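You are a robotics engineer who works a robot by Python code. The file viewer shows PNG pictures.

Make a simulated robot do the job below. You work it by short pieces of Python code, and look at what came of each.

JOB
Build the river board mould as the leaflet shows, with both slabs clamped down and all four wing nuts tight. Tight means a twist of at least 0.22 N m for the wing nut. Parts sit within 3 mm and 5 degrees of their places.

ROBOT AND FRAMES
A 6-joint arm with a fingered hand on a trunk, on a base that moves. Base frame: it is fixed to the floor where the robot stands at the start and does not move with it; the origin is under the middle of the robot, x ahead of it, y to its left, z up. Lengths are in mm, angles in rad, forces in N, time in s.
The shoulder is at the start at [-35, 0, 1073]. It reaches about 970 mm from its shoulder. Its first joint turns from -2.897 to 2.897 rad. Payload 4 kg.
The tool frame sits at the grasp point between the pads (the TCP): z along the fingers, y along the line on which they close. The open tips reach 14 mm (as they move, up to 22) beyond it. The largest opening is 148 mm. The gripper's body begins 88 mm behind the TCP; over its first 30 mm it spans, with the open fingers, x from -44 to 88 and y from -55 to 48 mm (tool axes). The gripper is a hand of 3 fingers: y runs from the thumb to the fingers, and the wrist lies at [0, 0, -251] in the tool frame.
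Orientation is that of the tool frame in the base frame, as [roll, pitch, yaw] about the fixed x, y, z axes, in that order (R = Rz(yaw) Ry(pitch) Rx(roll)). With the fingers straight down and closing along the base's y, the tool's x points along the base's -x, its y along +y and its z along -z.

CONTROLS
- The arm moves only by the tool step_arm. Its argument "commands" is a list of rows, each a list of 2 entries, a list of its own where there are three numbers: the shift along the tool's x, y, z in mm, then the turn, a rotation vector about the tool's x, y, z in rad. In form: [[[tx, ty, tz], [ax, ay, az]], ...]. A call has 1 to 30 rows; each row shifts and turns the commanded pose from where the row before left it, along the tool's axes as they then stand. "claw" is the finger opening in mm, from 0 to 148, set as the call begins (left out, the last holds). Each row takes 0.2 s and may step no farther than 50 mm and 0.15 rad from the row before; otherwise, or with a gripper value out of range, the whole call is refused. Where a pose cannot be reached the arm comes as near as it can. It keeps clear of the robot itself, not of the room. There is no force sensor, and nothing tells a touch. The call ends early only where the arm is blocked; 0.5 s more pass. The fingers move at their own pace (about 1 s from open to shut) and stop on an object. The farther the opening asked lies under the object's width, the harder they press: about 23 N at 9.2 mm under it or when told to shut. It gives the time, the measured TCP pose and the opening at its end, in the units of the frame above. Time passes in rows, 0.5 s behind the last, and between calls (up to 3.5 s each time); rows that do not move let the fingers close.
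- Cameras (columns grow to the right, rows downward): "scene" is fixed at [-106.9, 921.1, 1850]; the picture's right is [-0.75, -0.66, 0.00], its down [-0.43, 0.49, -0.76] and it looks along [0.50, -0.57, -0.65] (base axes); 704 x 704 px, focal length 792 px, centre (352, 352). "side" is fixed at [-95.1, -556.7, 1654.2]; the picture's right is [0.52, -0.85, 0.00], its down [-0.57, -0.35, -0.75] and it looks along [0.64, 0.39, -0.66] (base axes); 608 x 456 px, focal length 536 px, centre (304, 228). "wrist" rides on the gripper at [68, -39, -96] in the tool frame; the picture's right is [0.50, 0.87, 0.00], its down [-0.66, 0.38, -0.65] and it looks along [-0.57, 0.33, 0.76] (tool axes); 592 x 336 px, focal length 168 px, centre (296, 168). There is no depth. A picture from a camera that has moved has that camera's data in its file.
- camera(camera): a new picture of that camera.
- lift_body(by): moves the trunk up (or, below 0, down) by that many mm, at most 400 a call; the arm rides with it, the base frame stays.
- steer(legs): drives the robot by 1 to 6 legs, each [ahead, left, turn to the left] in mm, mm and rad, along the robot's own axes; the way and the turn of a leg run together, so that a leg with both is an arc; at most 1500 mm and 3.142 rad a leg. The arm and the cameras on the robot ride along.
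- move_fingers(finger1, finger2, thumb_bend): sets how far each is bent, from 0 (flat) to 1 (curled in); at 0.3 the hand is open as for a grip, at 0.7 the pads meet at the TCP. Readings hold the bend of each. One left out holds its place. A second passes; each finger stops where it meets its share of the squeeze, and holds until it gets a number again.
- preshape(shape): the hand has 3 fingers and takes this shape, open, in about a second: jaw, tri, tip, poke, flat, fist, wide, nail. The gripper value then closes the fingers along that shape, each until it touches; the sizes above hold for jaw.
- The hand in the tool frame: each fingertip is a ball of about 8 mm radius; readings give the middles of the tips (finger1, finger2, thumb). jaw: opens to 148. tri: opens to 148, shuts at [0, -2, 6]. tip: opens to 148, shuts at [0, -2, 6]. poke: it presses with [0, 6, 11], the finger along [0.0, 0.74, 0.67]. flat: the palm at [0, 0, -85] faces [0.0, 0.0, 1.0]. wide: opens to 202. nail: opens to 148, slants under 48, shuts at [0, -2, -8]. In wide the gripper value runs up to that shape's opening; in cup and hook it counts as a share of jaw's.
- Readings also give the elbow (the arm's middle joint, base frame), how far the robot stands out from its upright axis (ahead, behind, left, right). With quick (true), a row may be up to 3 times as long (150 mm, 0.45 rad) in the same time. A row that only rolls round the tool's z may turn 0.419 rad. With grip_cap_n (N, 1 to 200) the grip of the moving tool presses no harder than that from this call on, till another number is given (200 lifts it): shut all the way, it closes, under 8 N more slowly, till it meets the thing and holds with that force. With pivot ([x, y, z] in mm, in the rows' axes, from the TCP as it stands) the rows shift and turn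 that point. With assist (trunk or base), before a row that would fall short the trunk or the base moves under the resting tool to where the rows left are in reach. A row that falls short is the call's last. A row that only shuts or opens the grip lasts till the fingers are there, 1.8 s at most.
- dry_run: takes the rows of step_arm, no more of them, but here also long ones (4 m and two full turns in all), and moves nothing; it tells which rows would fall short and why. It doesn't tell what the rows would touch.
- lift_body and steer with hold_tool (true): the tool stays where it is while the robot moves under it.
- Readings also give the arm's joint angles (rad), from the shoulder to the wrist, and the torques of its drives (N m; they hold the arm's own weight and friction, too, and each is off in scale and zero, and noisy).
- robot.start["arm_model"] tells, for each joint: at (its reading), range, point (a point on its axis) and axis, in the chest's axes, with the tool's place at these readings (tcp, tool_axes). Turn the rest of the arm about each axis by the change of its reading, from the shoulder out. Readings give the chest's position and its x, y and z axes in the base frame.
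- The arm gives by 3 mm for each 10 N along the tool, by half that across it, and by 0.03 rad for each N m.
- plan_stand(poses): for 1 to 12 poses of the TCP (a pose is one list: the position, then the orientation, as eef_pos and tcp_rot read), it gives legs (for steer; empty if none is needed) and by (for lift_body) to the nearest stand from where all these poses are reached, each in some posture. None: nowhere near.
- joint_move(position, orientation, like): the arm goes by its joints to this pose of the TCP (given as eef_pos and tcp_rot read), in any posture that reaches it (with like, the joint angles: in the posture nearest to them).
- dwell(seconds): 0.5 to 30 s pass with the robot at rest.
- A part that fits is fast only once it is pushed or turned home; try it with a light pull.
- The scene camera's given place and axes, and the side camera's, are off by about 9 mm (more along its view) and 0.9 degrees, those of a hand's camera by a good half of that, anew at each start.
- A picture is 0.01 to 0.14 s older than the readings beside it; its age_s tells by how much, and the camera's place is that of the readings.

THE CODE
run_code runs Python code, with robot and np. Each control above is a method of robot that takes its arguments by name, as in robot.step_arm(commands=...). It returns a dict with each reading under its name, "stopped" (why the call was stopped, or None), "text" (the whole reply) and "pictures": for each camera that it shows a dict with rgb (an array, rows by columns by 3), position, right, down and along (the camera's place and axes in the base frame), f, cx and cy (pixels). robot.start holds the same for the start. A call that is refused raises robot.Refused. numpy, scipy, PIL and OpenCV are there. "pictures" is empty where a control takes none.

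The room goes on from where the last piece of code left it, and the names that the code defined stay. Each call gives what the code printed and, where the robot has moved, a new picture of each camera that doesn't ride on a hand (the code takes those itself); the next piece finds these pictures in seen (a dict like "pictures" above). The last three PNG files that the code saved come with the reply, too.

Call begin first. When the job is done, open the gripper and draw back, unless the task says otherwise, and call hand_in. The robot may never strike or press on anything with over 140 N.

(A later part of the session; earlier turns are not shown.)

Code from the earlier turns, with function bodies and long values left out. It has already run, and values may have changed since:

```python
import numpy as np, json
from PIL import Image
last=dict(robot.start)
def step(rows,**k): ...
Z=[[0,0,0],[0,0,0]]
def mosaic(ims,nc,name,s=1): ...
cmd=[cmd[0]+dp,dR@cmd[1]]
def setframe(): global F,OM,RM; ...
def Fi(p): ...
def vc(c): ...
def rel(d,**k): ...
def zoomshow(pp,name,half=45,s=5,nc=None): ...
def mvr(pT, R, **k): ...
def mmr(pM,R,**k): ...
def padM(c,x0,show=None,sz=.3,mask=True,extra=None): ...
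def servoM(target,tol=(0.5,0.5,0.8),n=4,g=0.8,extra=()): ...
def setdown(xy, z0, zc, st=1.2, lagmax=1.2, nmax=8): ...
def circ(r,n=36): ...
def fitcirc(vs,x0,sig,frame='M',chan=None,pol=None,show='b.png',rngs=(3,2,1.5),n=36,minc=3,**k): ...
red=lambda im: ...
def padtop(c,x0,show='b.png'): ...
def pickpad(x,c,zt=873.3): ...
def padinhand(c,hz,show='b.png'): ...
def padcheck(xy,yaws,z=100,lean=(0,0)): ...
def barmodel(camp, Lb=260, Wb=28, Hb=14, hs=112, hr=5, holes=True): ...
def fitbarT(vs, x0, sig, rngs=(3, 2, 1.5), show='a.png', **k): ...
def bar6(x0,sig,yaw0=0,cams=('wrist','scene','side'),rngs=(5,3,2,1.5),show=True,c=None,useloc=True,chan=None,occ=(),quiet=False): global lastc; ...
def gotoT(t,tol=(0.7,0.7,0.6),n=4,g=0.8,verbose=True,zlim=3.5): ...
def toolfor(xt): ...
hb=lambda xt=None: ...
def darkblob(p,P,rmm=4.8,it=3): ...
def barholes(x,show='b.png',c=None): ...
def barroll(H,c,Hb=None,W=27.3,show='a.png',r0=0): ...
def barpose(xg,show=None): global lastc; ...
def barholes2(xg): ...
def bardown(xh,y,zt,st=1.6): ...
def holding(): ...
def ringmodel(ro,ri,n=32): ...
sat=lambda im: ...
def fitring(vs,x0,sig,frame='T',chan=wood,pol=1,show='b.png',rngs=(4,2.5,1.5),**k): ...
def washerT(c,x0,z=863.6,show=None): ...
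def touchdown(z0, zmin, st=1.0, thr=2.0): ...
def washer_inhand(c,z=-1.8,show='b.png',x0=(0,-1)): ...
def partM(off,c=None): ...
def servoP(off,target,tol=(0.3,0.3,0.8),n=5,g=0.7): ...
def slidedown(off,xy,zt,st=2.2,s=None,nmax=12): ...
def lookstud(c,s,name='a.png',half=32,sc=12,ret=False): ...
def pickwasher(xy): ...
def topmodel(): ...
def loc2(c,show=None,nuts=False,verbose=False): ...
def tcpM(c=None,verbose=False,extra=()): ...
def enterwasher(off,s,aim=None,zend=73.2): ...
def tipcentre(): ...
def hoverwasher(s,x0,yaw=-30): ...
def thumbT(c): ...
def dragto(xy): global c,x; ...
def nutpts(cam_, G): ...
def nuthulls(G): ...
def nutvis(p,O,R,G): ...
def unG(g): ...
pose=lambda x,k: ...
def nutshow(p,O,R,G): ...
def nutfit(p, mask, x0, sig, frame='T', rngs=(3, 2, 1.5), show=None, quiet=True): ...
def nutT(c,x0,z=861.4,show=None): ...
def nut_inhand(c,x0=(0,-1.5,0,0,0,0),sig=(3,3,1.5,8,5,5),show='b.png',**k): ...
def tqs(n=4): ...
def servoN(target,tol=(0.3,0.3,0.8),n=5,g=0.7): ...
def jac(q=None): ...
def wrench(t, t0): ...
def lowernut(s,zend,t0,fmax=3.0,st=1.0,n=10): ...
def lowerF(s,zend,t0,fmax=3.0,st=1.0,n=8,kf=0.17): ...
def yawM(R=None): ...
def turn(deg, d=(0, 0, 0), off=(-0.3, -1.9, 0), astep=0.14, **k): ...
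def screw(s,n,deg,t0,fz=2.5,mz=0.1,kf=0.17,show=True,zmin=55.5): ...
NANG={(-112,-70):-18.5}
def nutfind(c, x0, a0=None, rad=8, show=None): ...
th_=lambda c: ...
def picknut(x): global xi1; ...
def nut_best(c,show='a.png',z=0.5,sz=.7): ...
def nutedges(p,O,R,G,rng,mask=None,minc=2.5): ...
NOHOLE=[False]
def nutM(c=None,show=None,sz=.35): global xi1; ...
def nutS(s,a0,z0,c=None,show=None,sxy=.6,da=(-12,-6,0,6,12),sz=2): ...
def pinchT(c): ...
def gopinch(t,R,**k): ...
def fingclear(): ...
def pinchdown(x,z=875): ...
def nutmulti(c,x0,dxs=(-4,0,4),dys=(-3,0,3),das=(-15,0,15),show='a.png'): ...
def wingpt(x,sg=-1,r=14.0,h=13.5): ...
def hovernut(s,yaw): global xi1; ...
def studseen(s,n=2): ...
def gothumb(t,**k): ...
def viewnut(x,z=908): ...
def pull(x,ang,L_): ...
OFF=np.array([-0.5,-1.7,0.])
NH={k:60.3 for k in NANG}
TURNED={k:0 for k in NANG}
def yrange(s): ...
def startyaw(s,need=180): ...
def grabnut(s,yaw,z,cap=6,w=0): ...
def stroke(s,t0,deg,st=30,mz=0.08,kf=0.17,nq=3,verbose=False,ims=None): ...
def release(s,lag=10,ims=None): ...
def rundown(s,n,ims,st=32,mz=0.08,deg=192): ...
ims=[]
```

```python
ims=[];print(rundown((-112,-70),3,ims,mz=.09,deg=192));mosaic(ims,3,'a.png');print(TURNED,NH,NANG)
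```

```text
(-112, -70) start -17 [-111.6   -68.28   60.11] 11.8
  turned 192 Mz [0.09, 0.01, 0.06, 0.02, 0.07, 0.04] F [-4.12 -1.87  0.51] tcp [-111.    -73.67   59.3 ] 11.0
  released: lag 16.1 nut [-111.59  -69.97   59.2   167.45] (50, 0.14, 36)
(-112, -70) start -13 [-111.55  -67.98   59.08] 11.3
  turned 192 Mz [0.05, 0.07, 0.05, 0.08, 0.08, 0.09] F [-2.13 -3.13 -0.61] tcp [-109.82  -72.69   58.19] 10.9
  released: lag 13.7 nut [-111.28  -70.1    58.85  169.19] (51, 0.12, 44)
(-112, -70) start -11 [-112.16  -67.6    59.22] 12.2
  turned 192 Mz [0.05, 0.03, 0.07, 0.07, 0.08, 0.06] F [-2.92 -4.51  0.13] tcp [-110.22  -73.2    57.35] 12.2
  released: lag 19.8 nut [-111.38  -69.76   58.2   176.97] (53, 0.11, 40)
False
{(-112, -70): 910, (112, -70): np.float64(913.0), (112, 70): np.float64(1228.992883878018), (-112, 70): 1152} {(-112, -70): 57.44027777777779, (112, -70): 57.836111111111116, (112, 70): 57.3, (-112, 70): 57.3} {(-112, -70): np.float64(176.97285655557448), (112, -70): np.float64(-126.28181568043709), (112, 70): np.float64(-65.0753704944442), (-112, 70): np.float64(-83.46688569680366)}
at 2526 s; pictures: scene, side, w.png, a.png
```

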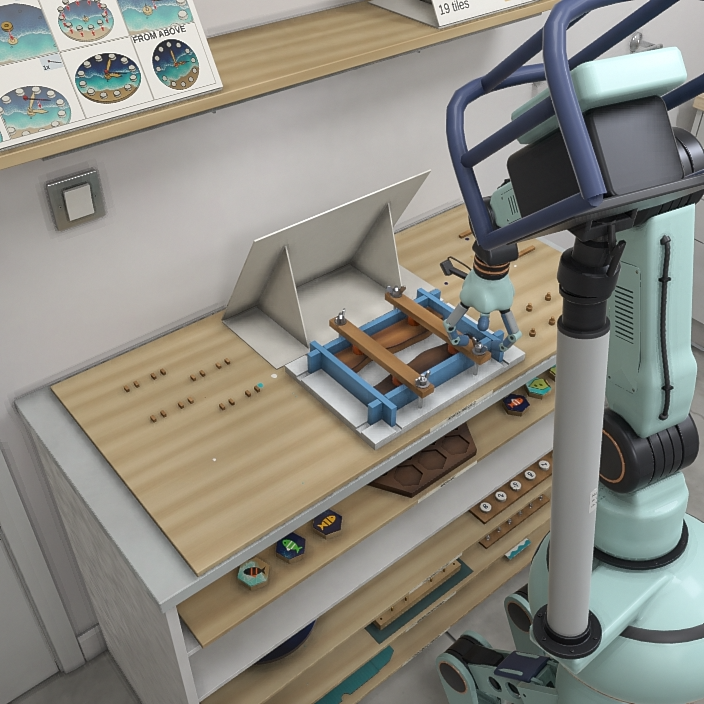

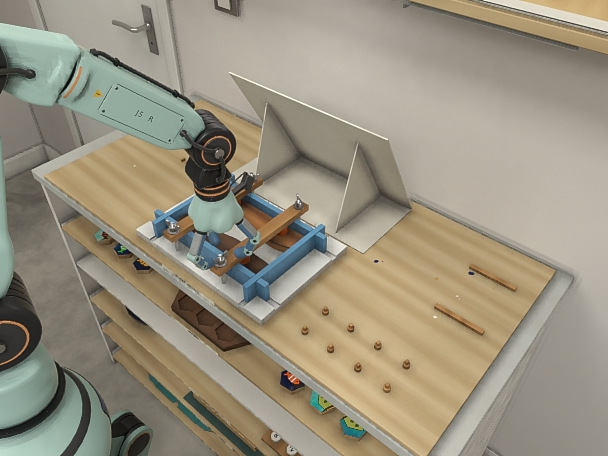

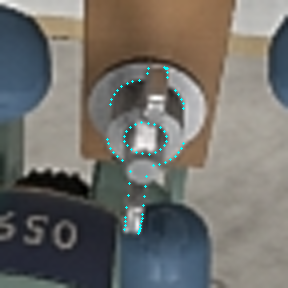

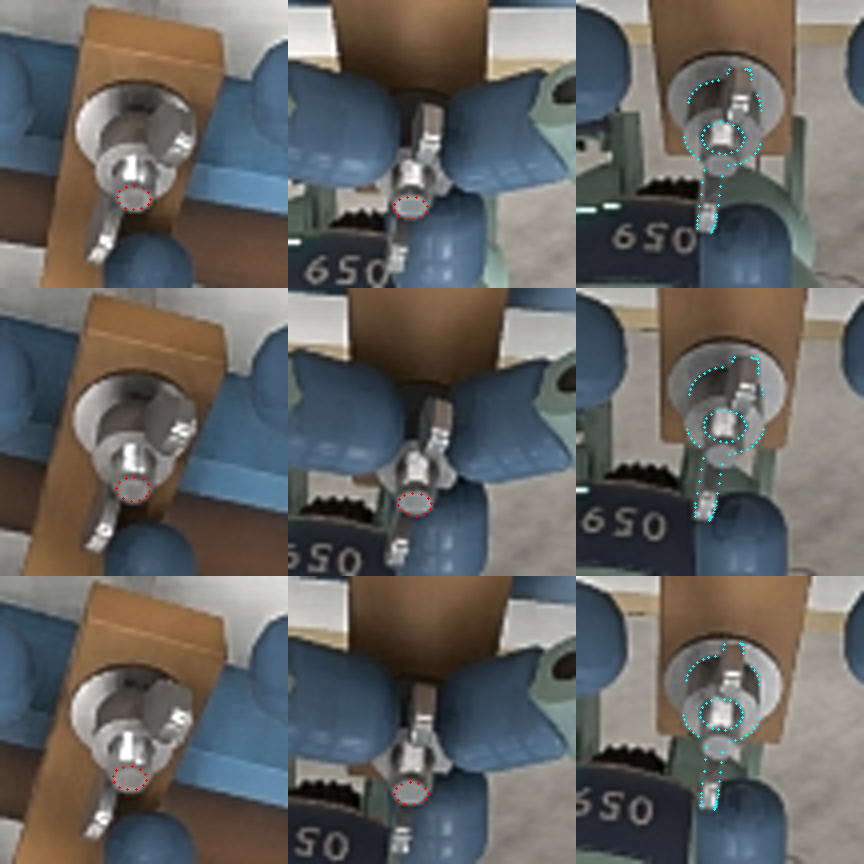

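```python
ims=[];sn={}
for s in [(-112,-70),(112,-70),(112,-70),(-112,-70)]:
    if not sn.get(s): sn[s]=rundown(s,1,ims,st=24,mz=.11,deg=192)
mosaic(ims,6,'a.png');print(sn,TURNED,NANG)
```

```text
(-112, -70) start -3 [-112.42  -68.67   58.36] 17.4
  turned 192 Mz [-0.04, 0.02, 0.02, 0.04, 0.03, 0.02, 0.05, 0.01] F [-1.48 -1.12 -0.78] tcp [-110.96  -72.54   57.25] 17.0
  released: lag 11.3 nut [-111.22  -70.48   57.57  176.32] (53, 0.19, 39)
(112, -70) start 54 [111.08 -69.45  58.97] 16.2
  turned 192 Mz [0.03, 0.03, 0.08, 0.06, 0.07, 0.08, 0.07, 0.09] F [-3.28 -3.63  0.5 ] tcp [115.12 -71.86  56.61] 17.2
  released: lag 12.5 nut [ 111.9   -70.21   57.82 -125.78] (48, 0.16, 37)
(112, -70) start 54 [109.69 -68.77  58.61] 13.4
  turned 168 Mz [0.03, 0.05, 0.1, 0.08, 0.05, 0.06, 0.11] F [ 2.4  -6.48  1.47] tcp [115.59 -69.59  57.78] 13.8
  released: lag 24.1 nut [111.78 -70.06  57.6  -89.66] (50, 0.17, 39)
(-112, -70) start -4 [-112.91  -67.95   58.31] 16.9
  turned 24 Mz [0.14] F [2.82 3.18 0.27] tcp [-112.03  -67.38   57.43] 17.0
  released: lag 20.3 nut [-111.65  -69.65   57.66   -7.39] (51, 0.17, 41)
{(-112, -70): True, (112, -70): True} {(-112, -70): 1106, (112, -70): np.float64(1253.0), (112, 70): np.float64(1228.992883878018), (-112, 70): 1152} {(-112, -70): np.float64(-7.390218653494975), (112, -70): -100.77838892232454, (112, 70): np.float64(-65.0753704944442), (-112, 70): np.float64(-83.46688569680366)}
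at 2644 s; pictures: scene, side, w.png, a.png
```

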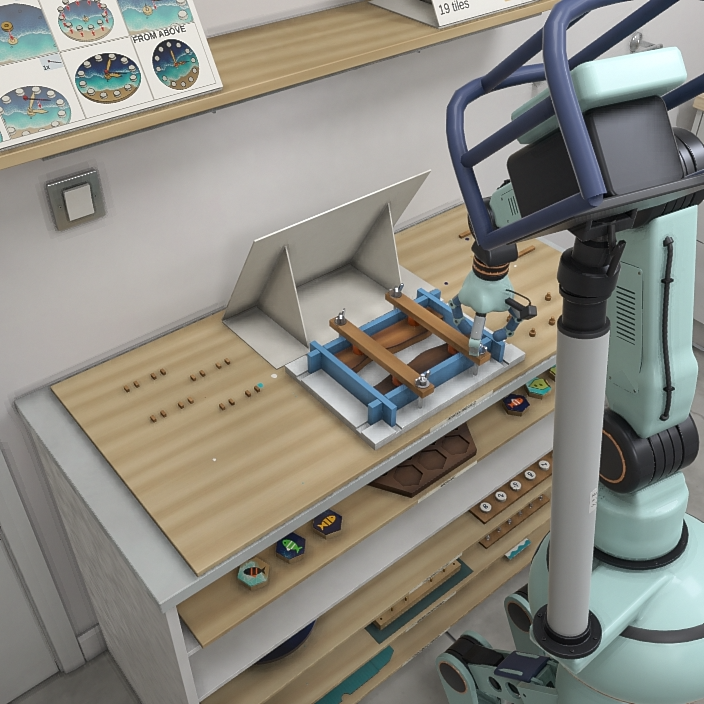

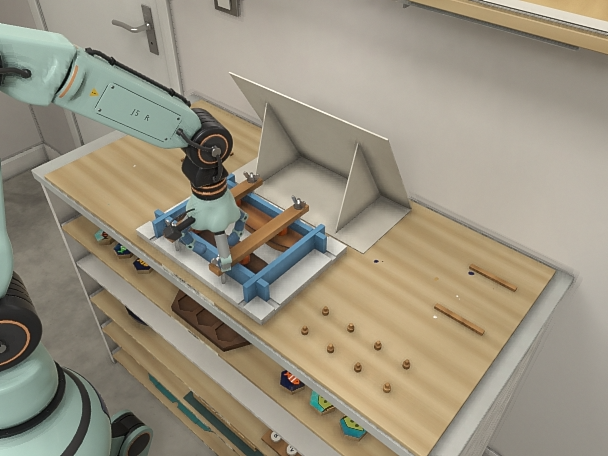

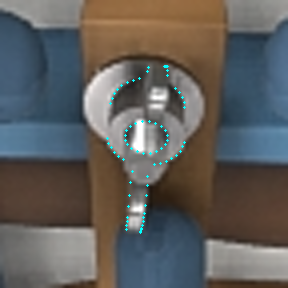

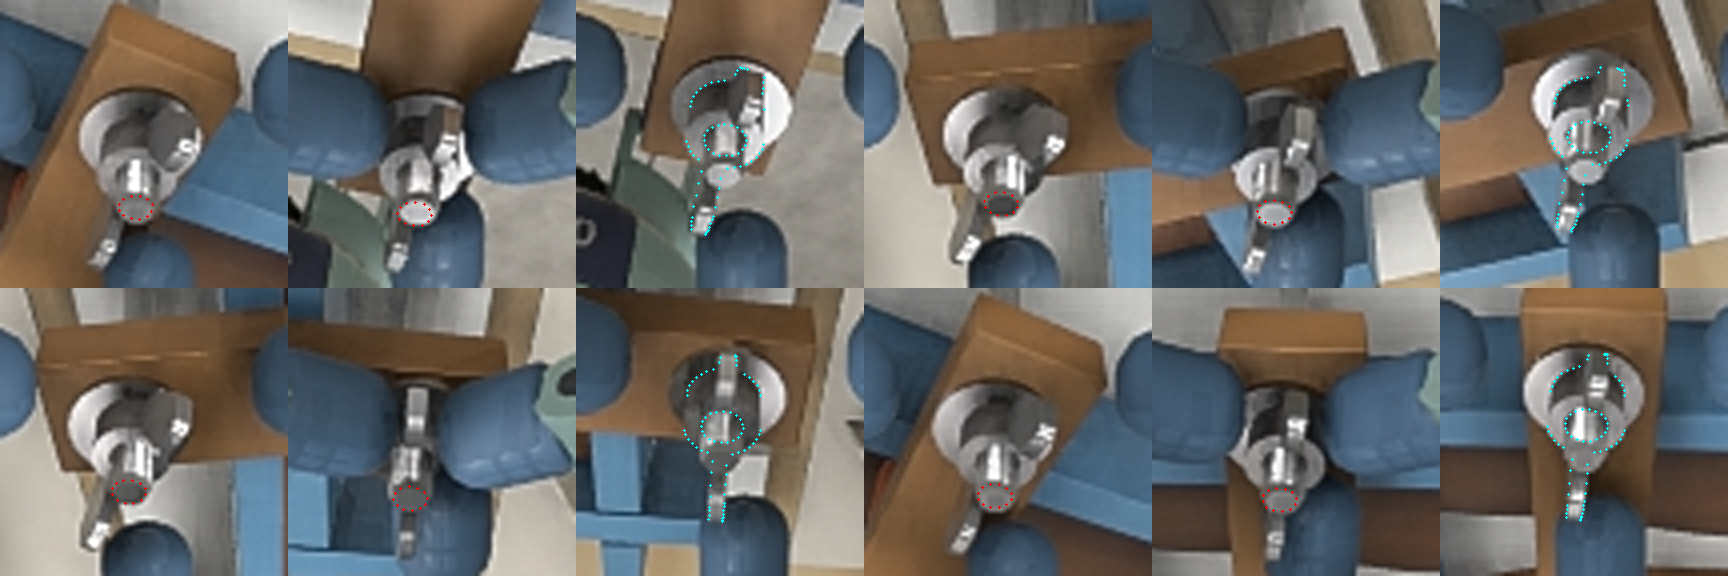

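```python
NANG[(112,-70)]=-89.7
def nutangle(s,a0,c=None):
    # wing angle from the upper parts of the wings only, the nut's place being known
    p_,c=tcpM(c);best=None;NOHOLE[0]=True;m=np.ones((336,592),bool)
    for d in (-8,-4,0,4,8):
        try: x=nutfit(vc(c),m,[s[0],s[1],57.5,a0+d,0,0],[.5,.5,.5,8,.3,.3],frame='M',rngs=(2,1.5))
        except Exception: continue
        sc=nutfit.q[2]-0.05*abs(x[3]-a0)
        if best is None or sc>best[0]: best=(sc,x,nutfit.q,nutfit.view)
    NOHOLE[0]=False;nutfit.q=best[2];nutfit.view=best[3];return best[1][3],p_,c
def view4(): zoomshow([nutfit.view],'w.png',half=30,s=5);return np.array(Image.open('w.png'))
def tighten(s,t0,n,st=7,mz=0.3,kf=0.15,ims=None,nq=5):
    w=wrench(tqs(nq),t0);lo,hi=yrange(s)
    for k in range(n):
        if (yawM()-lo)%360<st: print('end of range');break
        e=np.clip(w[:2]*kf,-1,1);dz=np.clip(w[2]*0.15,-.4,.6)
        if Fi(cmd[0])[2]+dz<59.3: dz=max(dz,0)
        turn(st,[e[0],e[1],dz],off=OFF,astep=.06);w=wrench(tqs(nq),t0);a,p,c=nutangle(s,NANG[s]-st/2);NANG[s]=a
        print('  yaw',round(yawM()),'nut',round(a,1),nutfit.q[2],'F',np.round(w,2),'z',round(p[2],1),last['fingertips'])
        if ims is not None: ims.append(view4())
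        if w[3]>mz or np.linalg.norm(w[:3])>16: break
    return w
s=(-112,-70);y0=startyaw(s);NANG[s]=y0;t0,p,v=grabnut(s,y0,60.2,cap=15);print(p,last['width'],last['fingertips'],wrench(tqs(5),t0))
a,p,c=nutangle(s,y0);ims=[view4()];print(a,nutfit.q)
w=tighten(s,t0,5,ims=ims,mz=.25);mosaic(ims,3,'a.png')
```

```text
[-112.91  -67.91   59.67] 10.9 [[8.6, 5.3, -8.3], [-10.7, 7.8, -9.4], [0.3, -15.9, -8.8]] [-2.23  1.51 -3.46 -0.07]
-7.934083697568408 (24, 0.13, 21)
  yaw -14 nut -7.9 17 F [ 1.72  5.02 -1.67  0.05] z 58.7 [[8.6, 5.3, -8.3], [-10.6, 6.6, -8.9], [-0.5, -15.1, -7.7]]
  yaw -21 nut -15.8 17 F [-0.17  0.9  -0.56  0.01] z 58.5 [[8.8, 5.1, -8.4], [-10.8, 5.2, -9.8], [-0.5, -15.1, -7.7]]
  yaw -28 nut -16.9 15 F [ 2.53  3.06 -0.91  0.02] z 58.6 [[7.5, 4.5, -7.8], [-10.8, 5.2, -9.8], [0.1, -13.9, -7.7]]
  yaw -35 nut -23.5 15 F [ 0.89  0.84 -4.83 -0.01] z 59.0 [[9.0, 2.9, -7.3], [-10.8, 5.2, -9.8], [0.0, -16.2, -7.8]]
  yaw -42 nut -35.9 17 F [-0.08 -0.12 -9.2   0.04] z 59.2 [[9.0, 2.9, -7.3], [-10.8, 5.2, -9.8], [0.0, -16.2, -7.8]]
at 2672 s; pictures: scene, side, w.png, a.png
```

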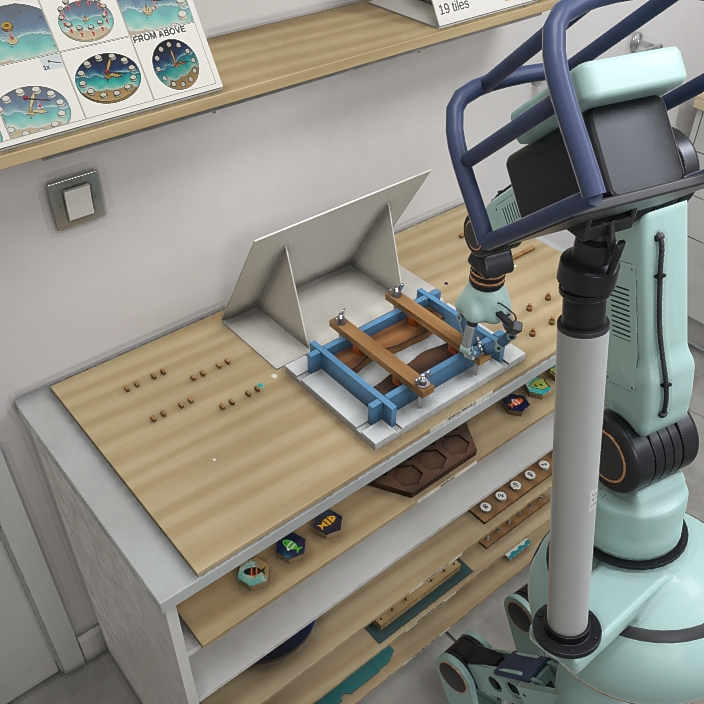

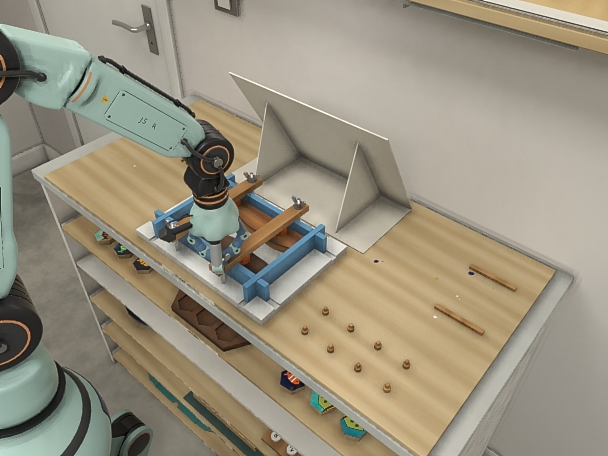

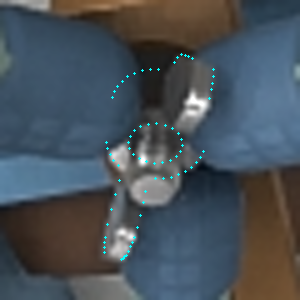

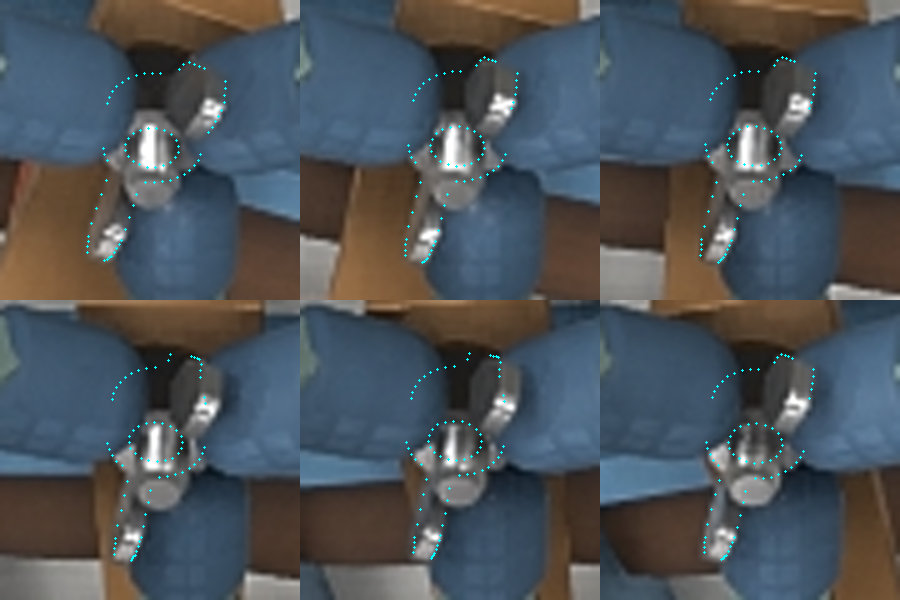

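```python
def tighten(s,t0,n,st=7,mz=0.3,kf=0.15,ims=None,nq=4,zmin=58.3):
    w=wrench(tqs(nq),t0);lo,hi=yrange(s);lag=(NANG[s]-yawM()+90)%180-90
    for k in range(n):
        if (yawM()-lo)%360<st: print('end of range');break
        e=np.clip(w[:2]*kf,-1,1);dz=np.clip(w[2]*0.15,-.6,.6)
        if Fi(cmd[0])[2]+dz<zmin: dz=max(dz,0)
        turn(st if w[3]<0.14 else min(st,6),[e[0],e[1],dz],off=OFF,astep=.08);w=wrench(tqs(nq),t0)
        if w[3]>mz-.05: w=(w+2*wrench(tqs(9),t0))/3
        a,p,c=nutangle(s,yawM()+lag+1);NANG[s]=a;lag=.5*lag+.5*(a-yawM())
        print('  yaw',round(yawM()),'nut',round(a,1),nutfit.q[2],'F',np.round(w,2),'z',round(p[2],1),np.round(np.array(last['fingertips'])).astype(int).tolist())
        if ims is not None: ims.append(view4())
        if w[3]>mz or np.linalg.norm(w[:3])>16: break
    return w
ims=[];w=tighten(s,t0,14,st=12,ims=ims,mz=.2);mosaic(ims[-12:],4,'a.png')
```

```text
yaw -54 nut -48.8 19 F [ 2.6  -2.99 -5.46  0.06] z 59.3 [[8, 4, -7], [-11, 5, -10], [0, -16, -8]]
  yaw -66 nut -59.8 20 F [ 2.74  3.42 -5.04  0.08] z 59.5 [[10, 4, -8], [-11, 5, -10], [0, -16, -8]]
  yaw -78 nut -69.8 16 F [ 2.89 -3.33 -5.27  0.09] z 59.5 [[10, 4, -8], [-11, 5, -10], [0, -16, -8]]
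  yaw -90 nut -81.2 19 F [ 1.44 -3.04 -4.96  0.05] z 59.5 [[10, 4, -8], [-11, 5, -10], [0, -16, -8]]
  yaw -102 nut -91.7 19 F [-0.2  -1.54 -5.    0.1 ] z 59.7 [[8, 4, -8], [-11, 5, -10], [0, -16, -8]]
  yaw -114 nut -93.2 12 F [ 3.07 -2.77 -5.11  0.1 ] z 59.3 [[9, 4, -8], [-11, 8, -9], [0, -16, -8]]
  yaw -126 nut -103.3 15 F [-0.28 -1.58 -5.22  0.12] z 59.4 [[9, 4, -8], [-11, 8, -9], [0, -16, -8]]
  yaw -138 nut -118.7 17 F [ 1.89 -4.31 -5.19  0.11] z 59.4 [[8, 4, -8], [-11, 8, -9], [0, -16, -8]]
  yaw -150 nut -129.6 16 F [ 1.85 -4.09 -4.57  0.14] z 59.4 [[8, 4, -8], [-11, 8, -9], [0, -16, -8]]
  yaw -156 nut -134.6 15 F [ 2.07  2.3  -4.34  0.13] z 59.2 [[8, 4, -8], [-11, 8, -9], [0, -16, -8]]
  yaw -168 nut -145.4 17 F [-1.34 -1.45 -5.25  0.16] z 58.9 [[8, 4, -8], [-11, 8, -9], [0, -16, -8]]
  yaw -174 nut -150.4 14 F [-1.68 -1.69 -5.06  0.17] z 58.6 [[8, 4, -8], [-11, 8, -9], [0, -16, -8]]
  yaw 180 nut 208.6 12 F [-1.54 -1.31 -4.91  0.19] z 59.4 [[8, 4, -8], [-11, 8, -9], [0, -16, -8]]
  yaw 174 nut 201.7 15 F [-3.75 -3.84 -5.37  0.22] z 59.4 [[8, 4, -8], [-11, 8, -9], [0, -16, -8]]
at 2727 s; pictures: scene, side, w.png, a.png
```

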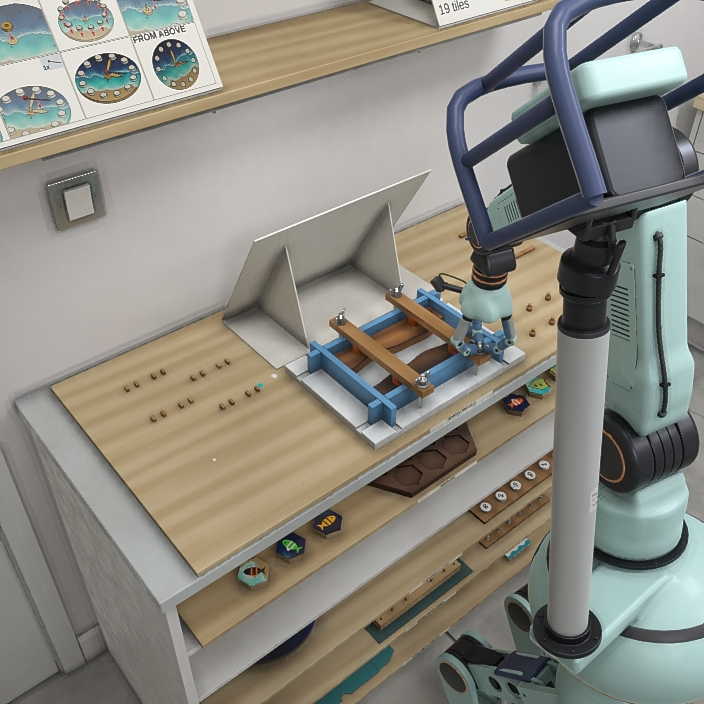

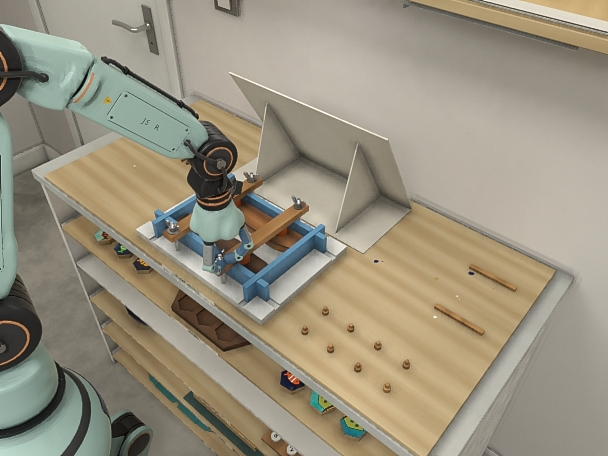

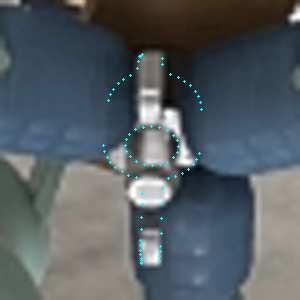

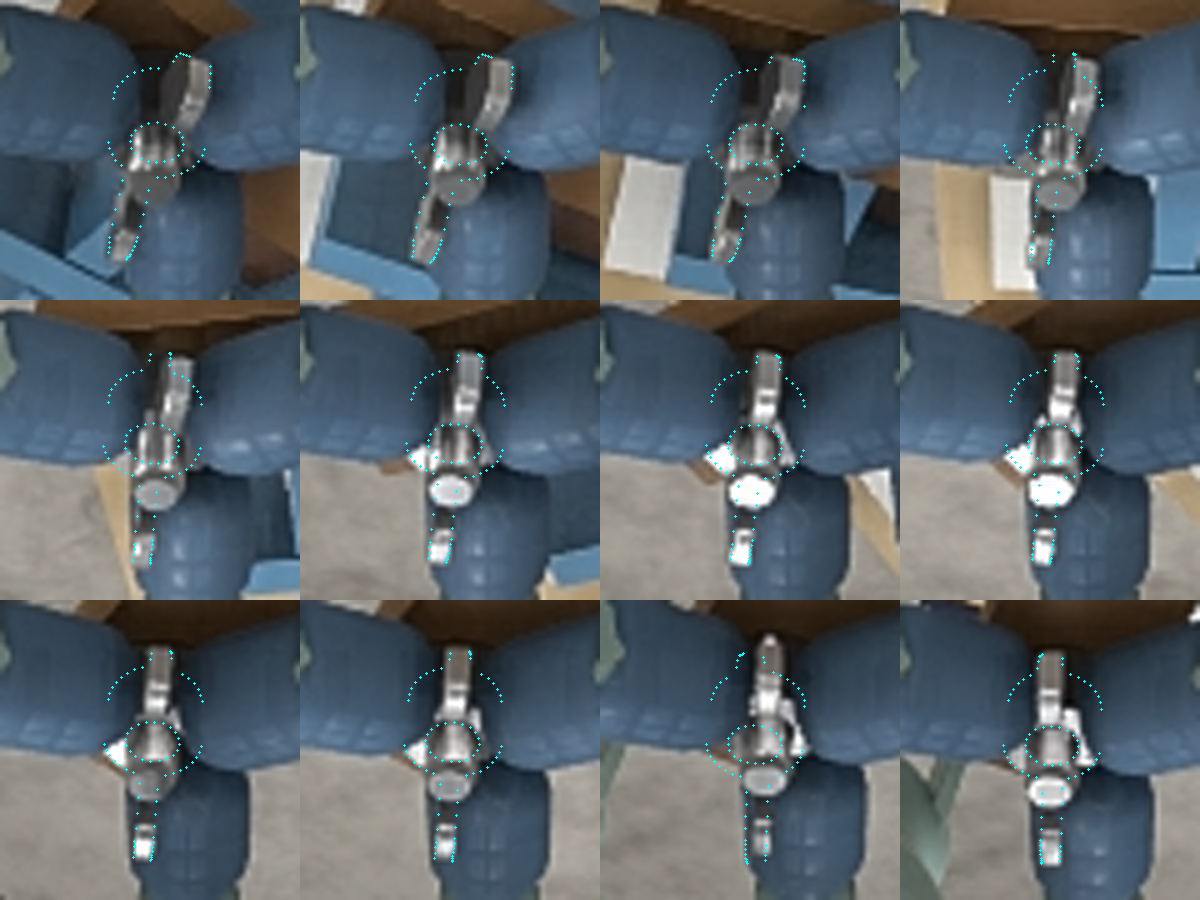

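```python
def letgo(s,ims=None):
    a0=NANG[s];w=None
    turn(-6,off=OFF,astep=.05);step([Z]*3,claw=46,grip_cap_n=200);rel([0,0,3],step_=4)
    x,c=nutS(s,a0,57.3,da=(-6,-3,0,3,6));print('  released: was',round(a0,1),'nut',x[:4],nutfit.q,'vis-read',np.round((c['v'][0]-c['m'][0])@RM,1))
    if ims is not None: ims.append(view4())
    NANG[s]=x[3];rel([0,0,22],step_=10);return x
def tightround(s,mz,cap,st=12,n=14,ims=None,z=60.6):
    y0=startyaw(s);NANG[s]=y0;t0,p,v=grabnut(s,y0,z,cap=cap);print(s,'start',round(y0),p,last['width'])
    w=tighten(s,t0,n,st=st,ims=ims,mz=mz);return t0,w
ims=[];letgo(s,ims)
s=(112,-70);t0,w=tightround(s,.2,15,ims=ims);letgo(s,ims);mosaic(ims[-12:],4,'a.png')
```

```text
released: was 201.7 nut [-111.3   -70.25   57.5   201.12] (56, 0.22, 45) vis-read [ 1.5 -1.5  0.3]
(112, -70) start -90 [113.68 -69.11  60.05] 11.1
  yaw -102 nut -89.9 18 F [ 4.78 -0.58 -0.16  0.05] z 59.4 [[10, 4, -9], [-9, 8, -8], [0, -15, -8]]
  yaw -114 nut -94.4 16 F [3.63 2.04 0.41 0.15] z 60.1 [[9, 6, -9], [-9, 7, -9], [0, -15, -8]]
  yaw -120 nut -113.1 17 F [2.61 2.05 0.21 0.15] z 60.2 [[9, 5, -9], [-9, 7, -8], [0, -15, -8]]
  yaw -126 nut -117.2 15 F [ 2.75 -2.59  2.7   0.17] z 60.2 [[9, 5, -9], [-9, 7, -9], [0, -15, -8]]
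  yaw -132 nut -108.9 15 F [-0.2  -1.84 -0.01  0.19] z 60.0 [[9, 4, -9], [-9, 7, -9], [0, -16, -7]]
end of range
  released: was -108.9 nut [ 112.1   -69.98   57.64 -108.67] (53, 0.14, 47) vis-read [ 1.  -0.3 -0.6]
at 2776 s; pictures: scene, side, w.png, a.png
```

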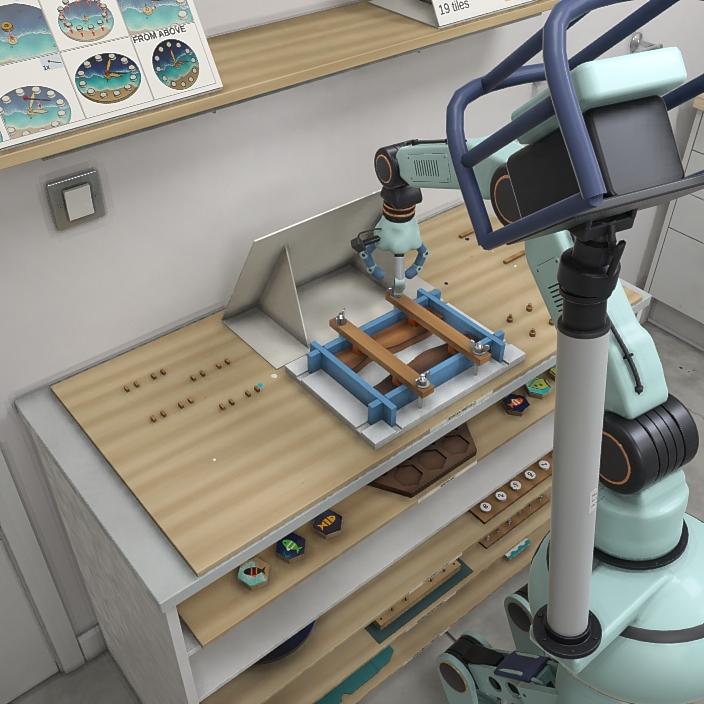

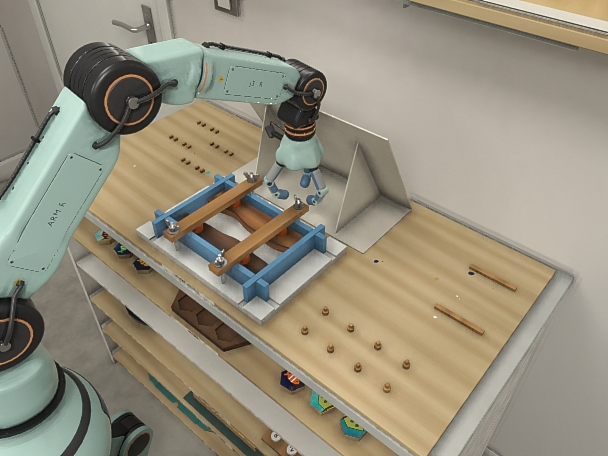

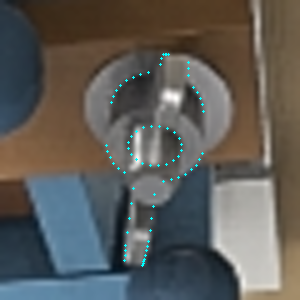

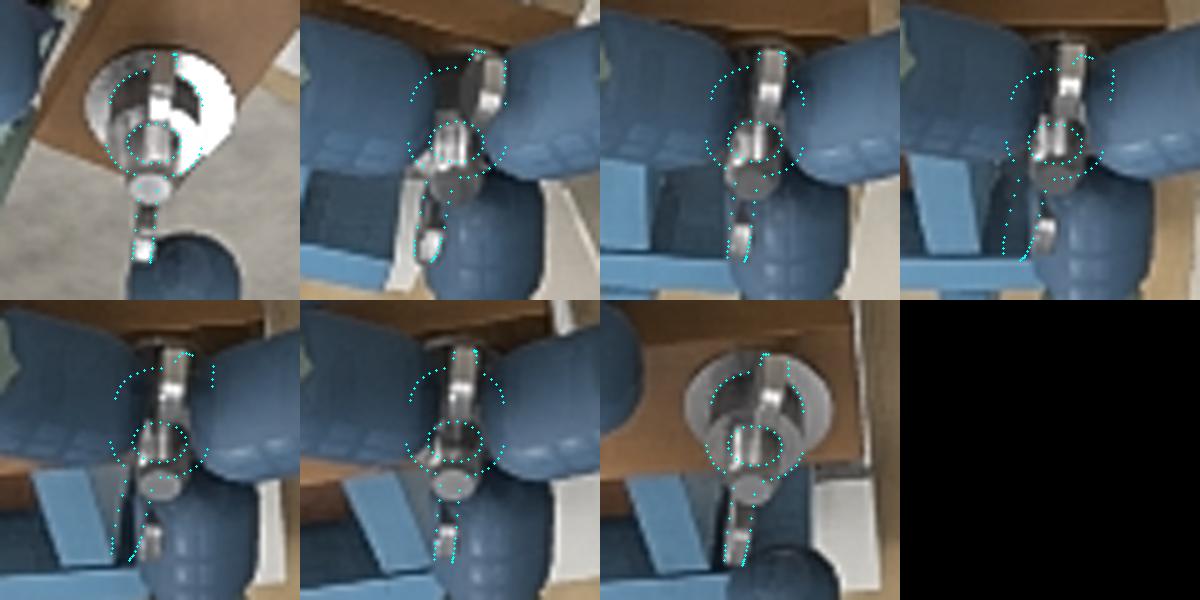

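```python
def tightround(s,mz,cap,st=12,n=14,ims=None,z=60.6,pre=6):
    lo,hi=yrange(s);a=NANG[s]-pre;y0=a+180*np.floor((hi+4-a)/180);NANG[s]=y0+pre;t0,p,v=grabnut(s,y0,z,cap=cap);print(s,'start',round(y0),p,last['width'])
    w=tighten(s,t0,n,st=st,ims=ims,mz=mz);return t0,w
ims=[]
s=(112,70);t0,w=tightround(s,.2,15,ims=ims);letgo(s,ims)
s=(-112,70);t0,w=tightround(s,.2,15,ims=ims);letgo(s,ims);mosaic(ims[-16:],4,'a.png')
```

```text
(112, 70) start -71 [113.64  70.57  60.  ] 9.6
  yaw -83 nut -65.7 15 F [ 0.67 -1.24  0.75  0.05] z 60.5 [[11, 5, -9], [-7, 7, -8], [0, -15, -8]]
  yaw -95 nut -79.5 14 F [ 0.51  0.1  -1.91  0.06] z 61.0 [[10, 6, -9], [-7, 6, -7], [0, -16, -8]]
  yaw -107 nut -102.1 15 F [2.57 1.94 0.61 0.09] z 60.9 [[10, 6, -9], [-7, 6, -7], [0, -16, -8]]
  yaw -119 nut -104.3 18 F [ 1.42 -3.61  0.68  0.13] z 61.4 [[9, 6, -8], [-7, 6, -7], [0, -16, -8]]
  yaw -131 nut -114.3 15 F [-3.1  -4.31  0.53  0.14] z 61.7 [[9, 6, -8], [-9, 6, -8], [0, -16, -8]]
end of range
  released: was -114.3 nut [ 111.76   70.11   57.3  -113.28] (45, 0.18, 34) vis-read [ 0.5 -0.   0.1]
(-112, 70) start -89 [-110.31   70.26   60.74] 10.7
  yaw -101 nut -85.6 16 F [ 3.72 -3.38  0.94  0.06] z 60.8 [[10, 4, -8], [-9, 7, -8], [0, -15, -9]]
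  yaw -113 nut -98.4 11 F [ 1.19 -0.72  0.23  0.1 ] z 60.8 [[9, 5, -8], [-9, 7, -8], [0, -15, -9]]
  yaw -125 nut -103.7 12 F [ 3.81 -3.56  0.39  0.14] z 61.0 [[9, 5, -8], [-9, 7, -8], [0, -15, -9]]
  yaw -131 nut -111.5 16 F [ 3.52 -3.06 -0.09  0.15] z 60.8 [[9, 5, -8], [-9, 7, -8], [0, -16, -9]]
  yaw -137 nut -116.9 14 F [ 0.71 -0.82  0.1   0.16] z 61.2 [[9, 3, -8], [-9, 6, -7], [0, -16, -9]]
  yaw -143 nut -122.4 15 F [-0.29 -1.41  0.28  0.14] z 61.2 [[9, 3, -8], [-9, 6, -7], [0, -16, -9]]
  yaw -155 nut -132.5 16 F [-0.98 -0.29 -0.1   0.18] z 61.1 [[9, 3, -8], [-9, 6, -7], [0, -15, -8]]
  yaw -161 nut -137.8 16 F [-1.02 -0.61  3.4   0.2 ] z 60.9 [[9, 3, -8], [-9, 6, -7], [0, -15, -8]]
  released: was -137.8 nut [-111.8    70.02   56.92 -136.89] (53, 0.23, 36) vis-read [ 1.3  0.2 -0.7]
at 2860 s; pictures: scene, side, w.png, a.png
```

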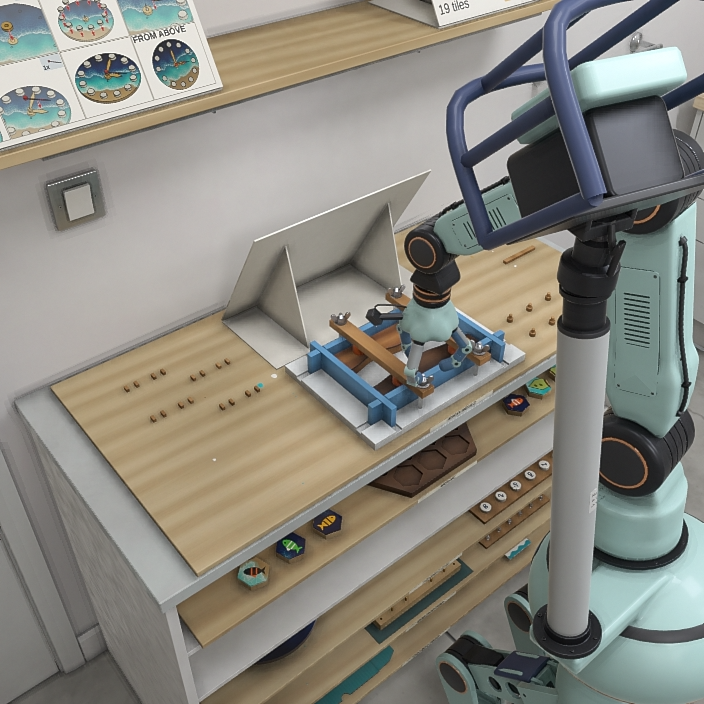

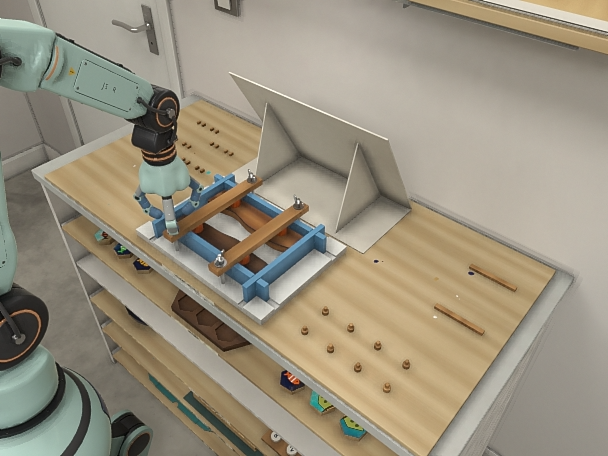

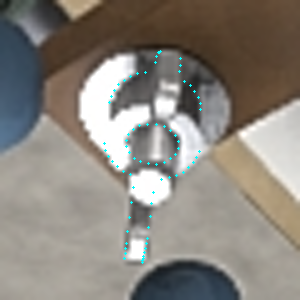

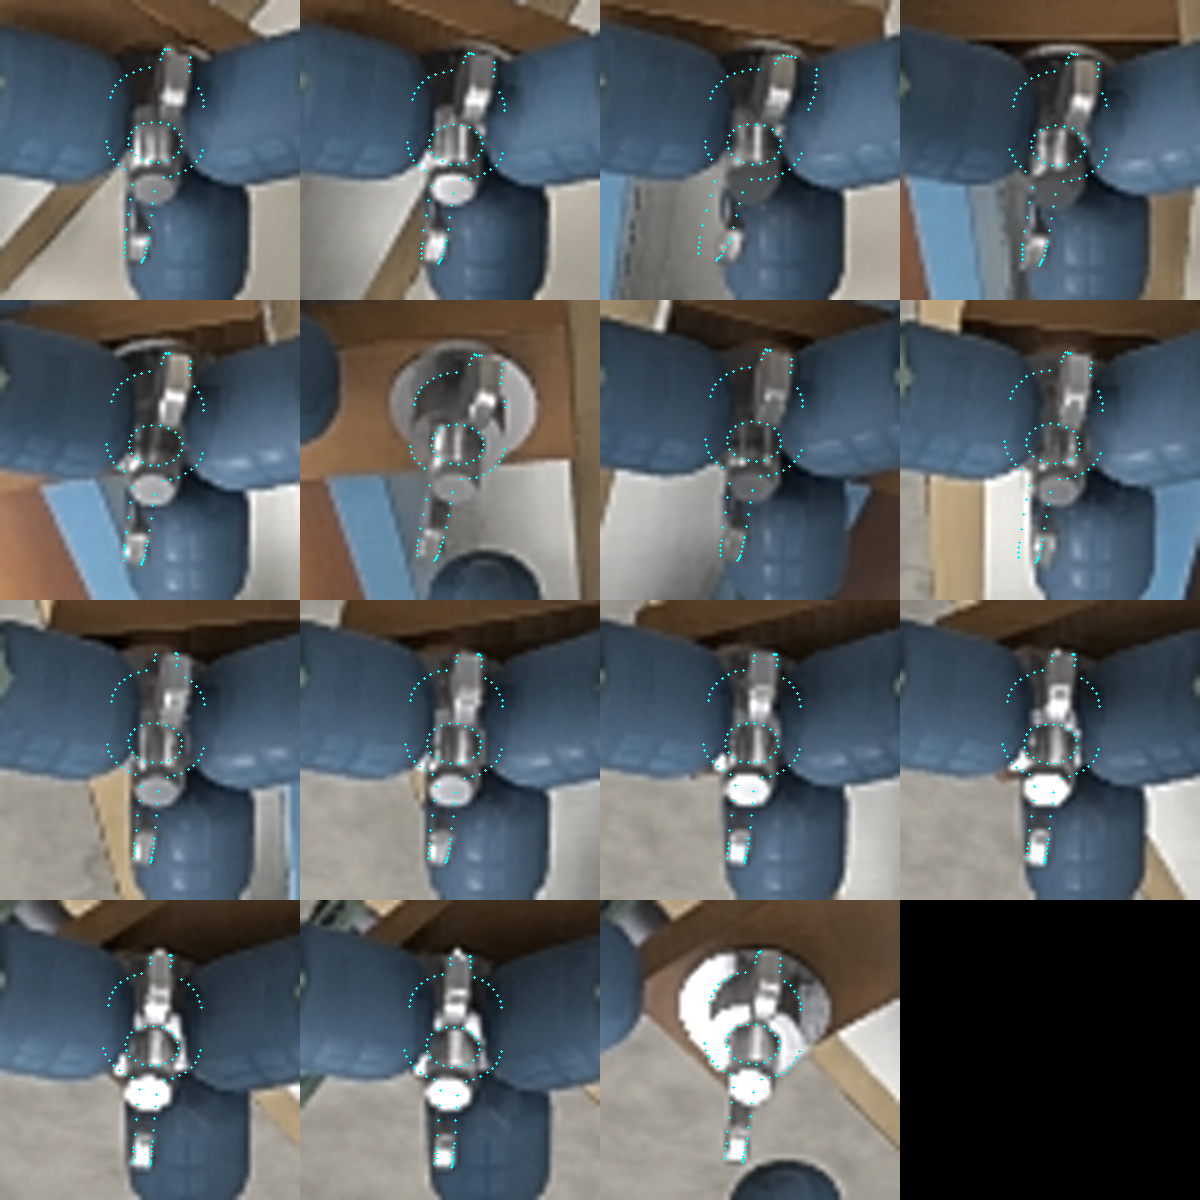

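```python
ims=[];FINAL={}
s=(112,70);t0,w=tightround(s,.36,24,ims=ims,n=26,z=60.3);FINAL[s]=w;mosaic(ims[-12:],4,'a.png')
```

```text
(112, 70) start 61 [110.51  70.48  59.87] 9.8
  yaw 49 nut 66.4 17 F [-2.92  3.04 -0.21  0.07] z 59.1 [[9, 4, -8], [-9, 8, -8], [0, -14, -10]]
  yaw 37 nut 58.5 14 F [-2.95  2.76  0.18  0.24] z 59.7 [[9, 5, -8], [-9, 8, -8], [0, -14, -10]]
  yaw 31 nut 51.5 17 F [-3.13  2.35  0.34  0.22] z 59.9 [[8, 6, -8], [-10, 7, -8], [0, -14, -10]]
  yaw 25 nut 52.4 16 F [-1.22 -0.51 -0.04  0.24] z 59.9 [[8, 6, -7], [-10, 7, -8], [0, -16, -9]]
  yaw 19 nut 39.4 15 F [-2.7   2.28  0.31  0.27] z 59.6 [[8, 6, -7], [-10, 7, -8], [0, -16, -9]]
  yaw 13 nut 40.4 11 F [0.4  0.51 0.74 0.26] z 59.3 [[8, 6, -7], [-10, 7, -8], [0, -16, -9]]
  yaw 7 nut 28.2 11 F [3.27 3.46 0.57 0.28] z 59.2 [[8, 6, -7], [-10, 7, -8], [0, -16, -9]]
  yaw 1 nut 23.3 14 F [0.18 5.13 0.37 0.3 ] z 59.1 [[8, 6, -7], [-10, 7, -8], [0, -16, -9]]
  yaw -5 nut 24.6 12 F [2.92 3.83 0.48 0.34] z 59.7 [[8, 6, -7], [-10, 7, -8], [0, -16, -9]]
  yaw -11 nut 13.0 11 F [0.73 0.24 0.19 0.32] z 59.6 [[8, 4, -8], [-9, 7, -8], [0, -16, -8]]
  yaw -17 nut 14.0 13 F [1.31 0.02 0.47 0.37] z 59.6 [[8, 4, -8], [-9, 7, -8], [0, -16, -8]]
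at 2918 s; pictures: scene, side, w.png, a.png
```

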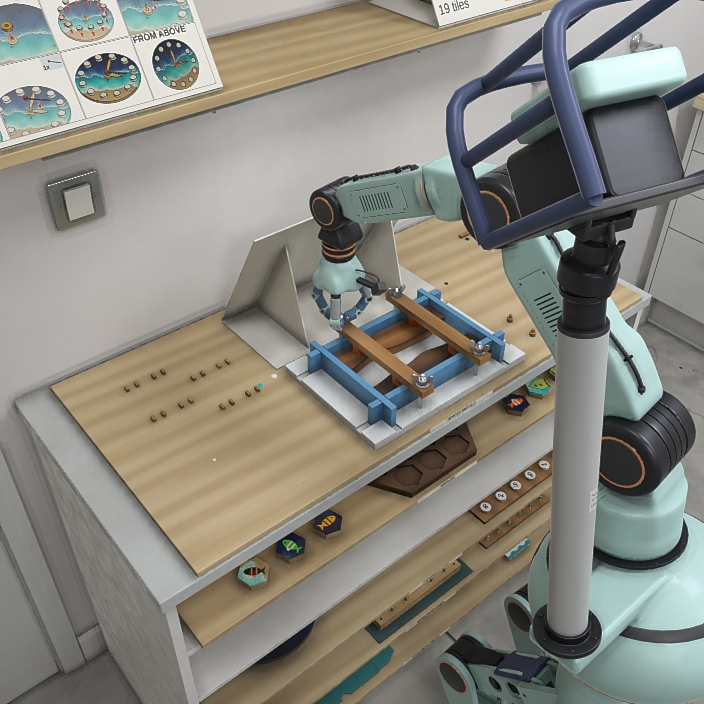

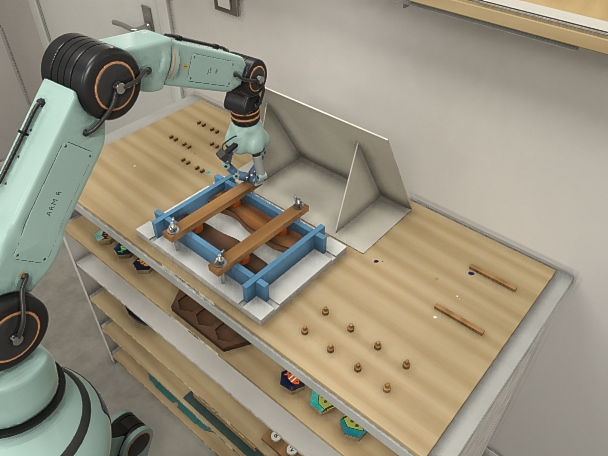

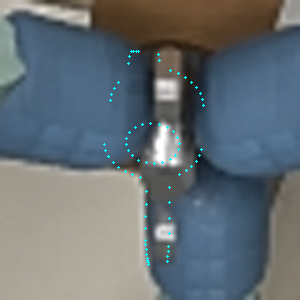

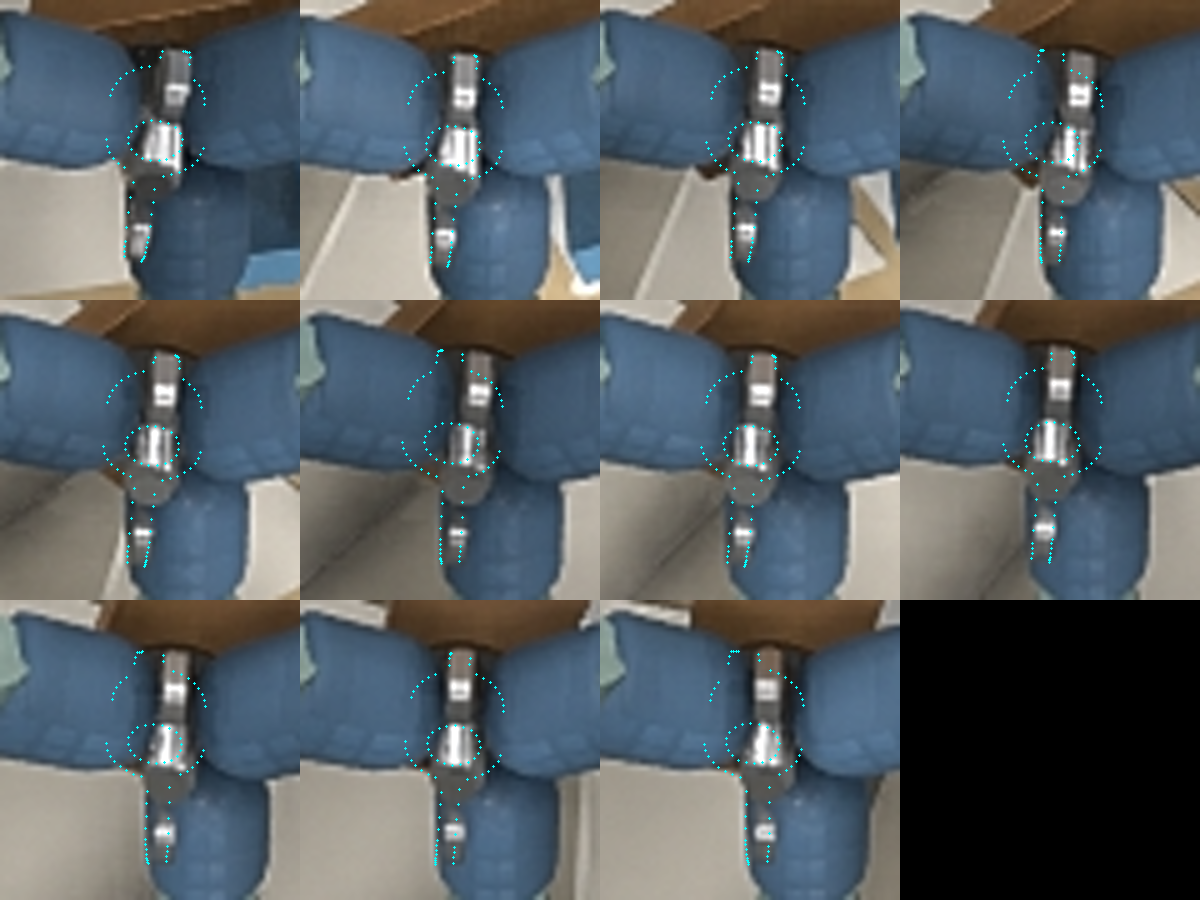

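```python
ims=[];w=tighten(s,t0,5,st=6,ims=ims,mz=.40);FINAL[s]=w;NANG[s]=yawM()+27;letgo(s,ims)
s=(-112,-70);t0,w=tightround(s,.40,24,ims=ims,n=26,z=60.0);FINAL[s]=w;NANG[s]=yawM()+27;letgo(s,ims);mosaic(ims[-16:],4,'a.png')
```

```text
yaw -23 nut 16.3 13 F [ 1.18 -0.25  0.59  0.38] z 59.7 [[8, 4, -8], [-9, 7, -8], [0, -16, -8]]
  yaw -29 nut 15.7 13 F [ 1.06 -0.45  0.13  0.41] z 59.6 [[8, 4, -8], [-9, 7, -8], [0, -16, -8]]
  released: was -2.3 nut [112.17  70.64  56.99   0.68] (48, 0.3, 29) vis-read [ 0.6  1.9 -0.7]
(-112, -70) start 15 [-113.35  -68.53   59.75] 10.0
  yaw 3 nut 21.9 16 F [ 0.39 -0.04  0.18  0.05] z 59.2 [[10, 4, -8], [-9, 7, -8], [0, -15, -8]]
  yaw -9 nut 16.6 18 F [ 0.73 -0.3   0.09  0.21] z 59.0 [[9, 5, -9], [-9, 8, -9], [0, -15, -8]]
  yaw -15 nut 13.6 13 F [ 0.86  7.27 -3.98  0.38] z 58.9 [[7, 5, -9], [-8, 8, -8], [0, -16, -8]]
  yaw -21 nut 16.3 13 F [ 4.73  5.84 -0.55  0.47] z 58.6 [[10, 4, -9], [-5, 8, -9], [0, -16, -9]]
  released: was 6.1 nut [-111.8   -69.52   57.6    17.14] (52, 0.13, 44) vis-read [ 1.6 -0.1  0.1]
at 2970 s; pictures: scene, side, w.png, a.png
```

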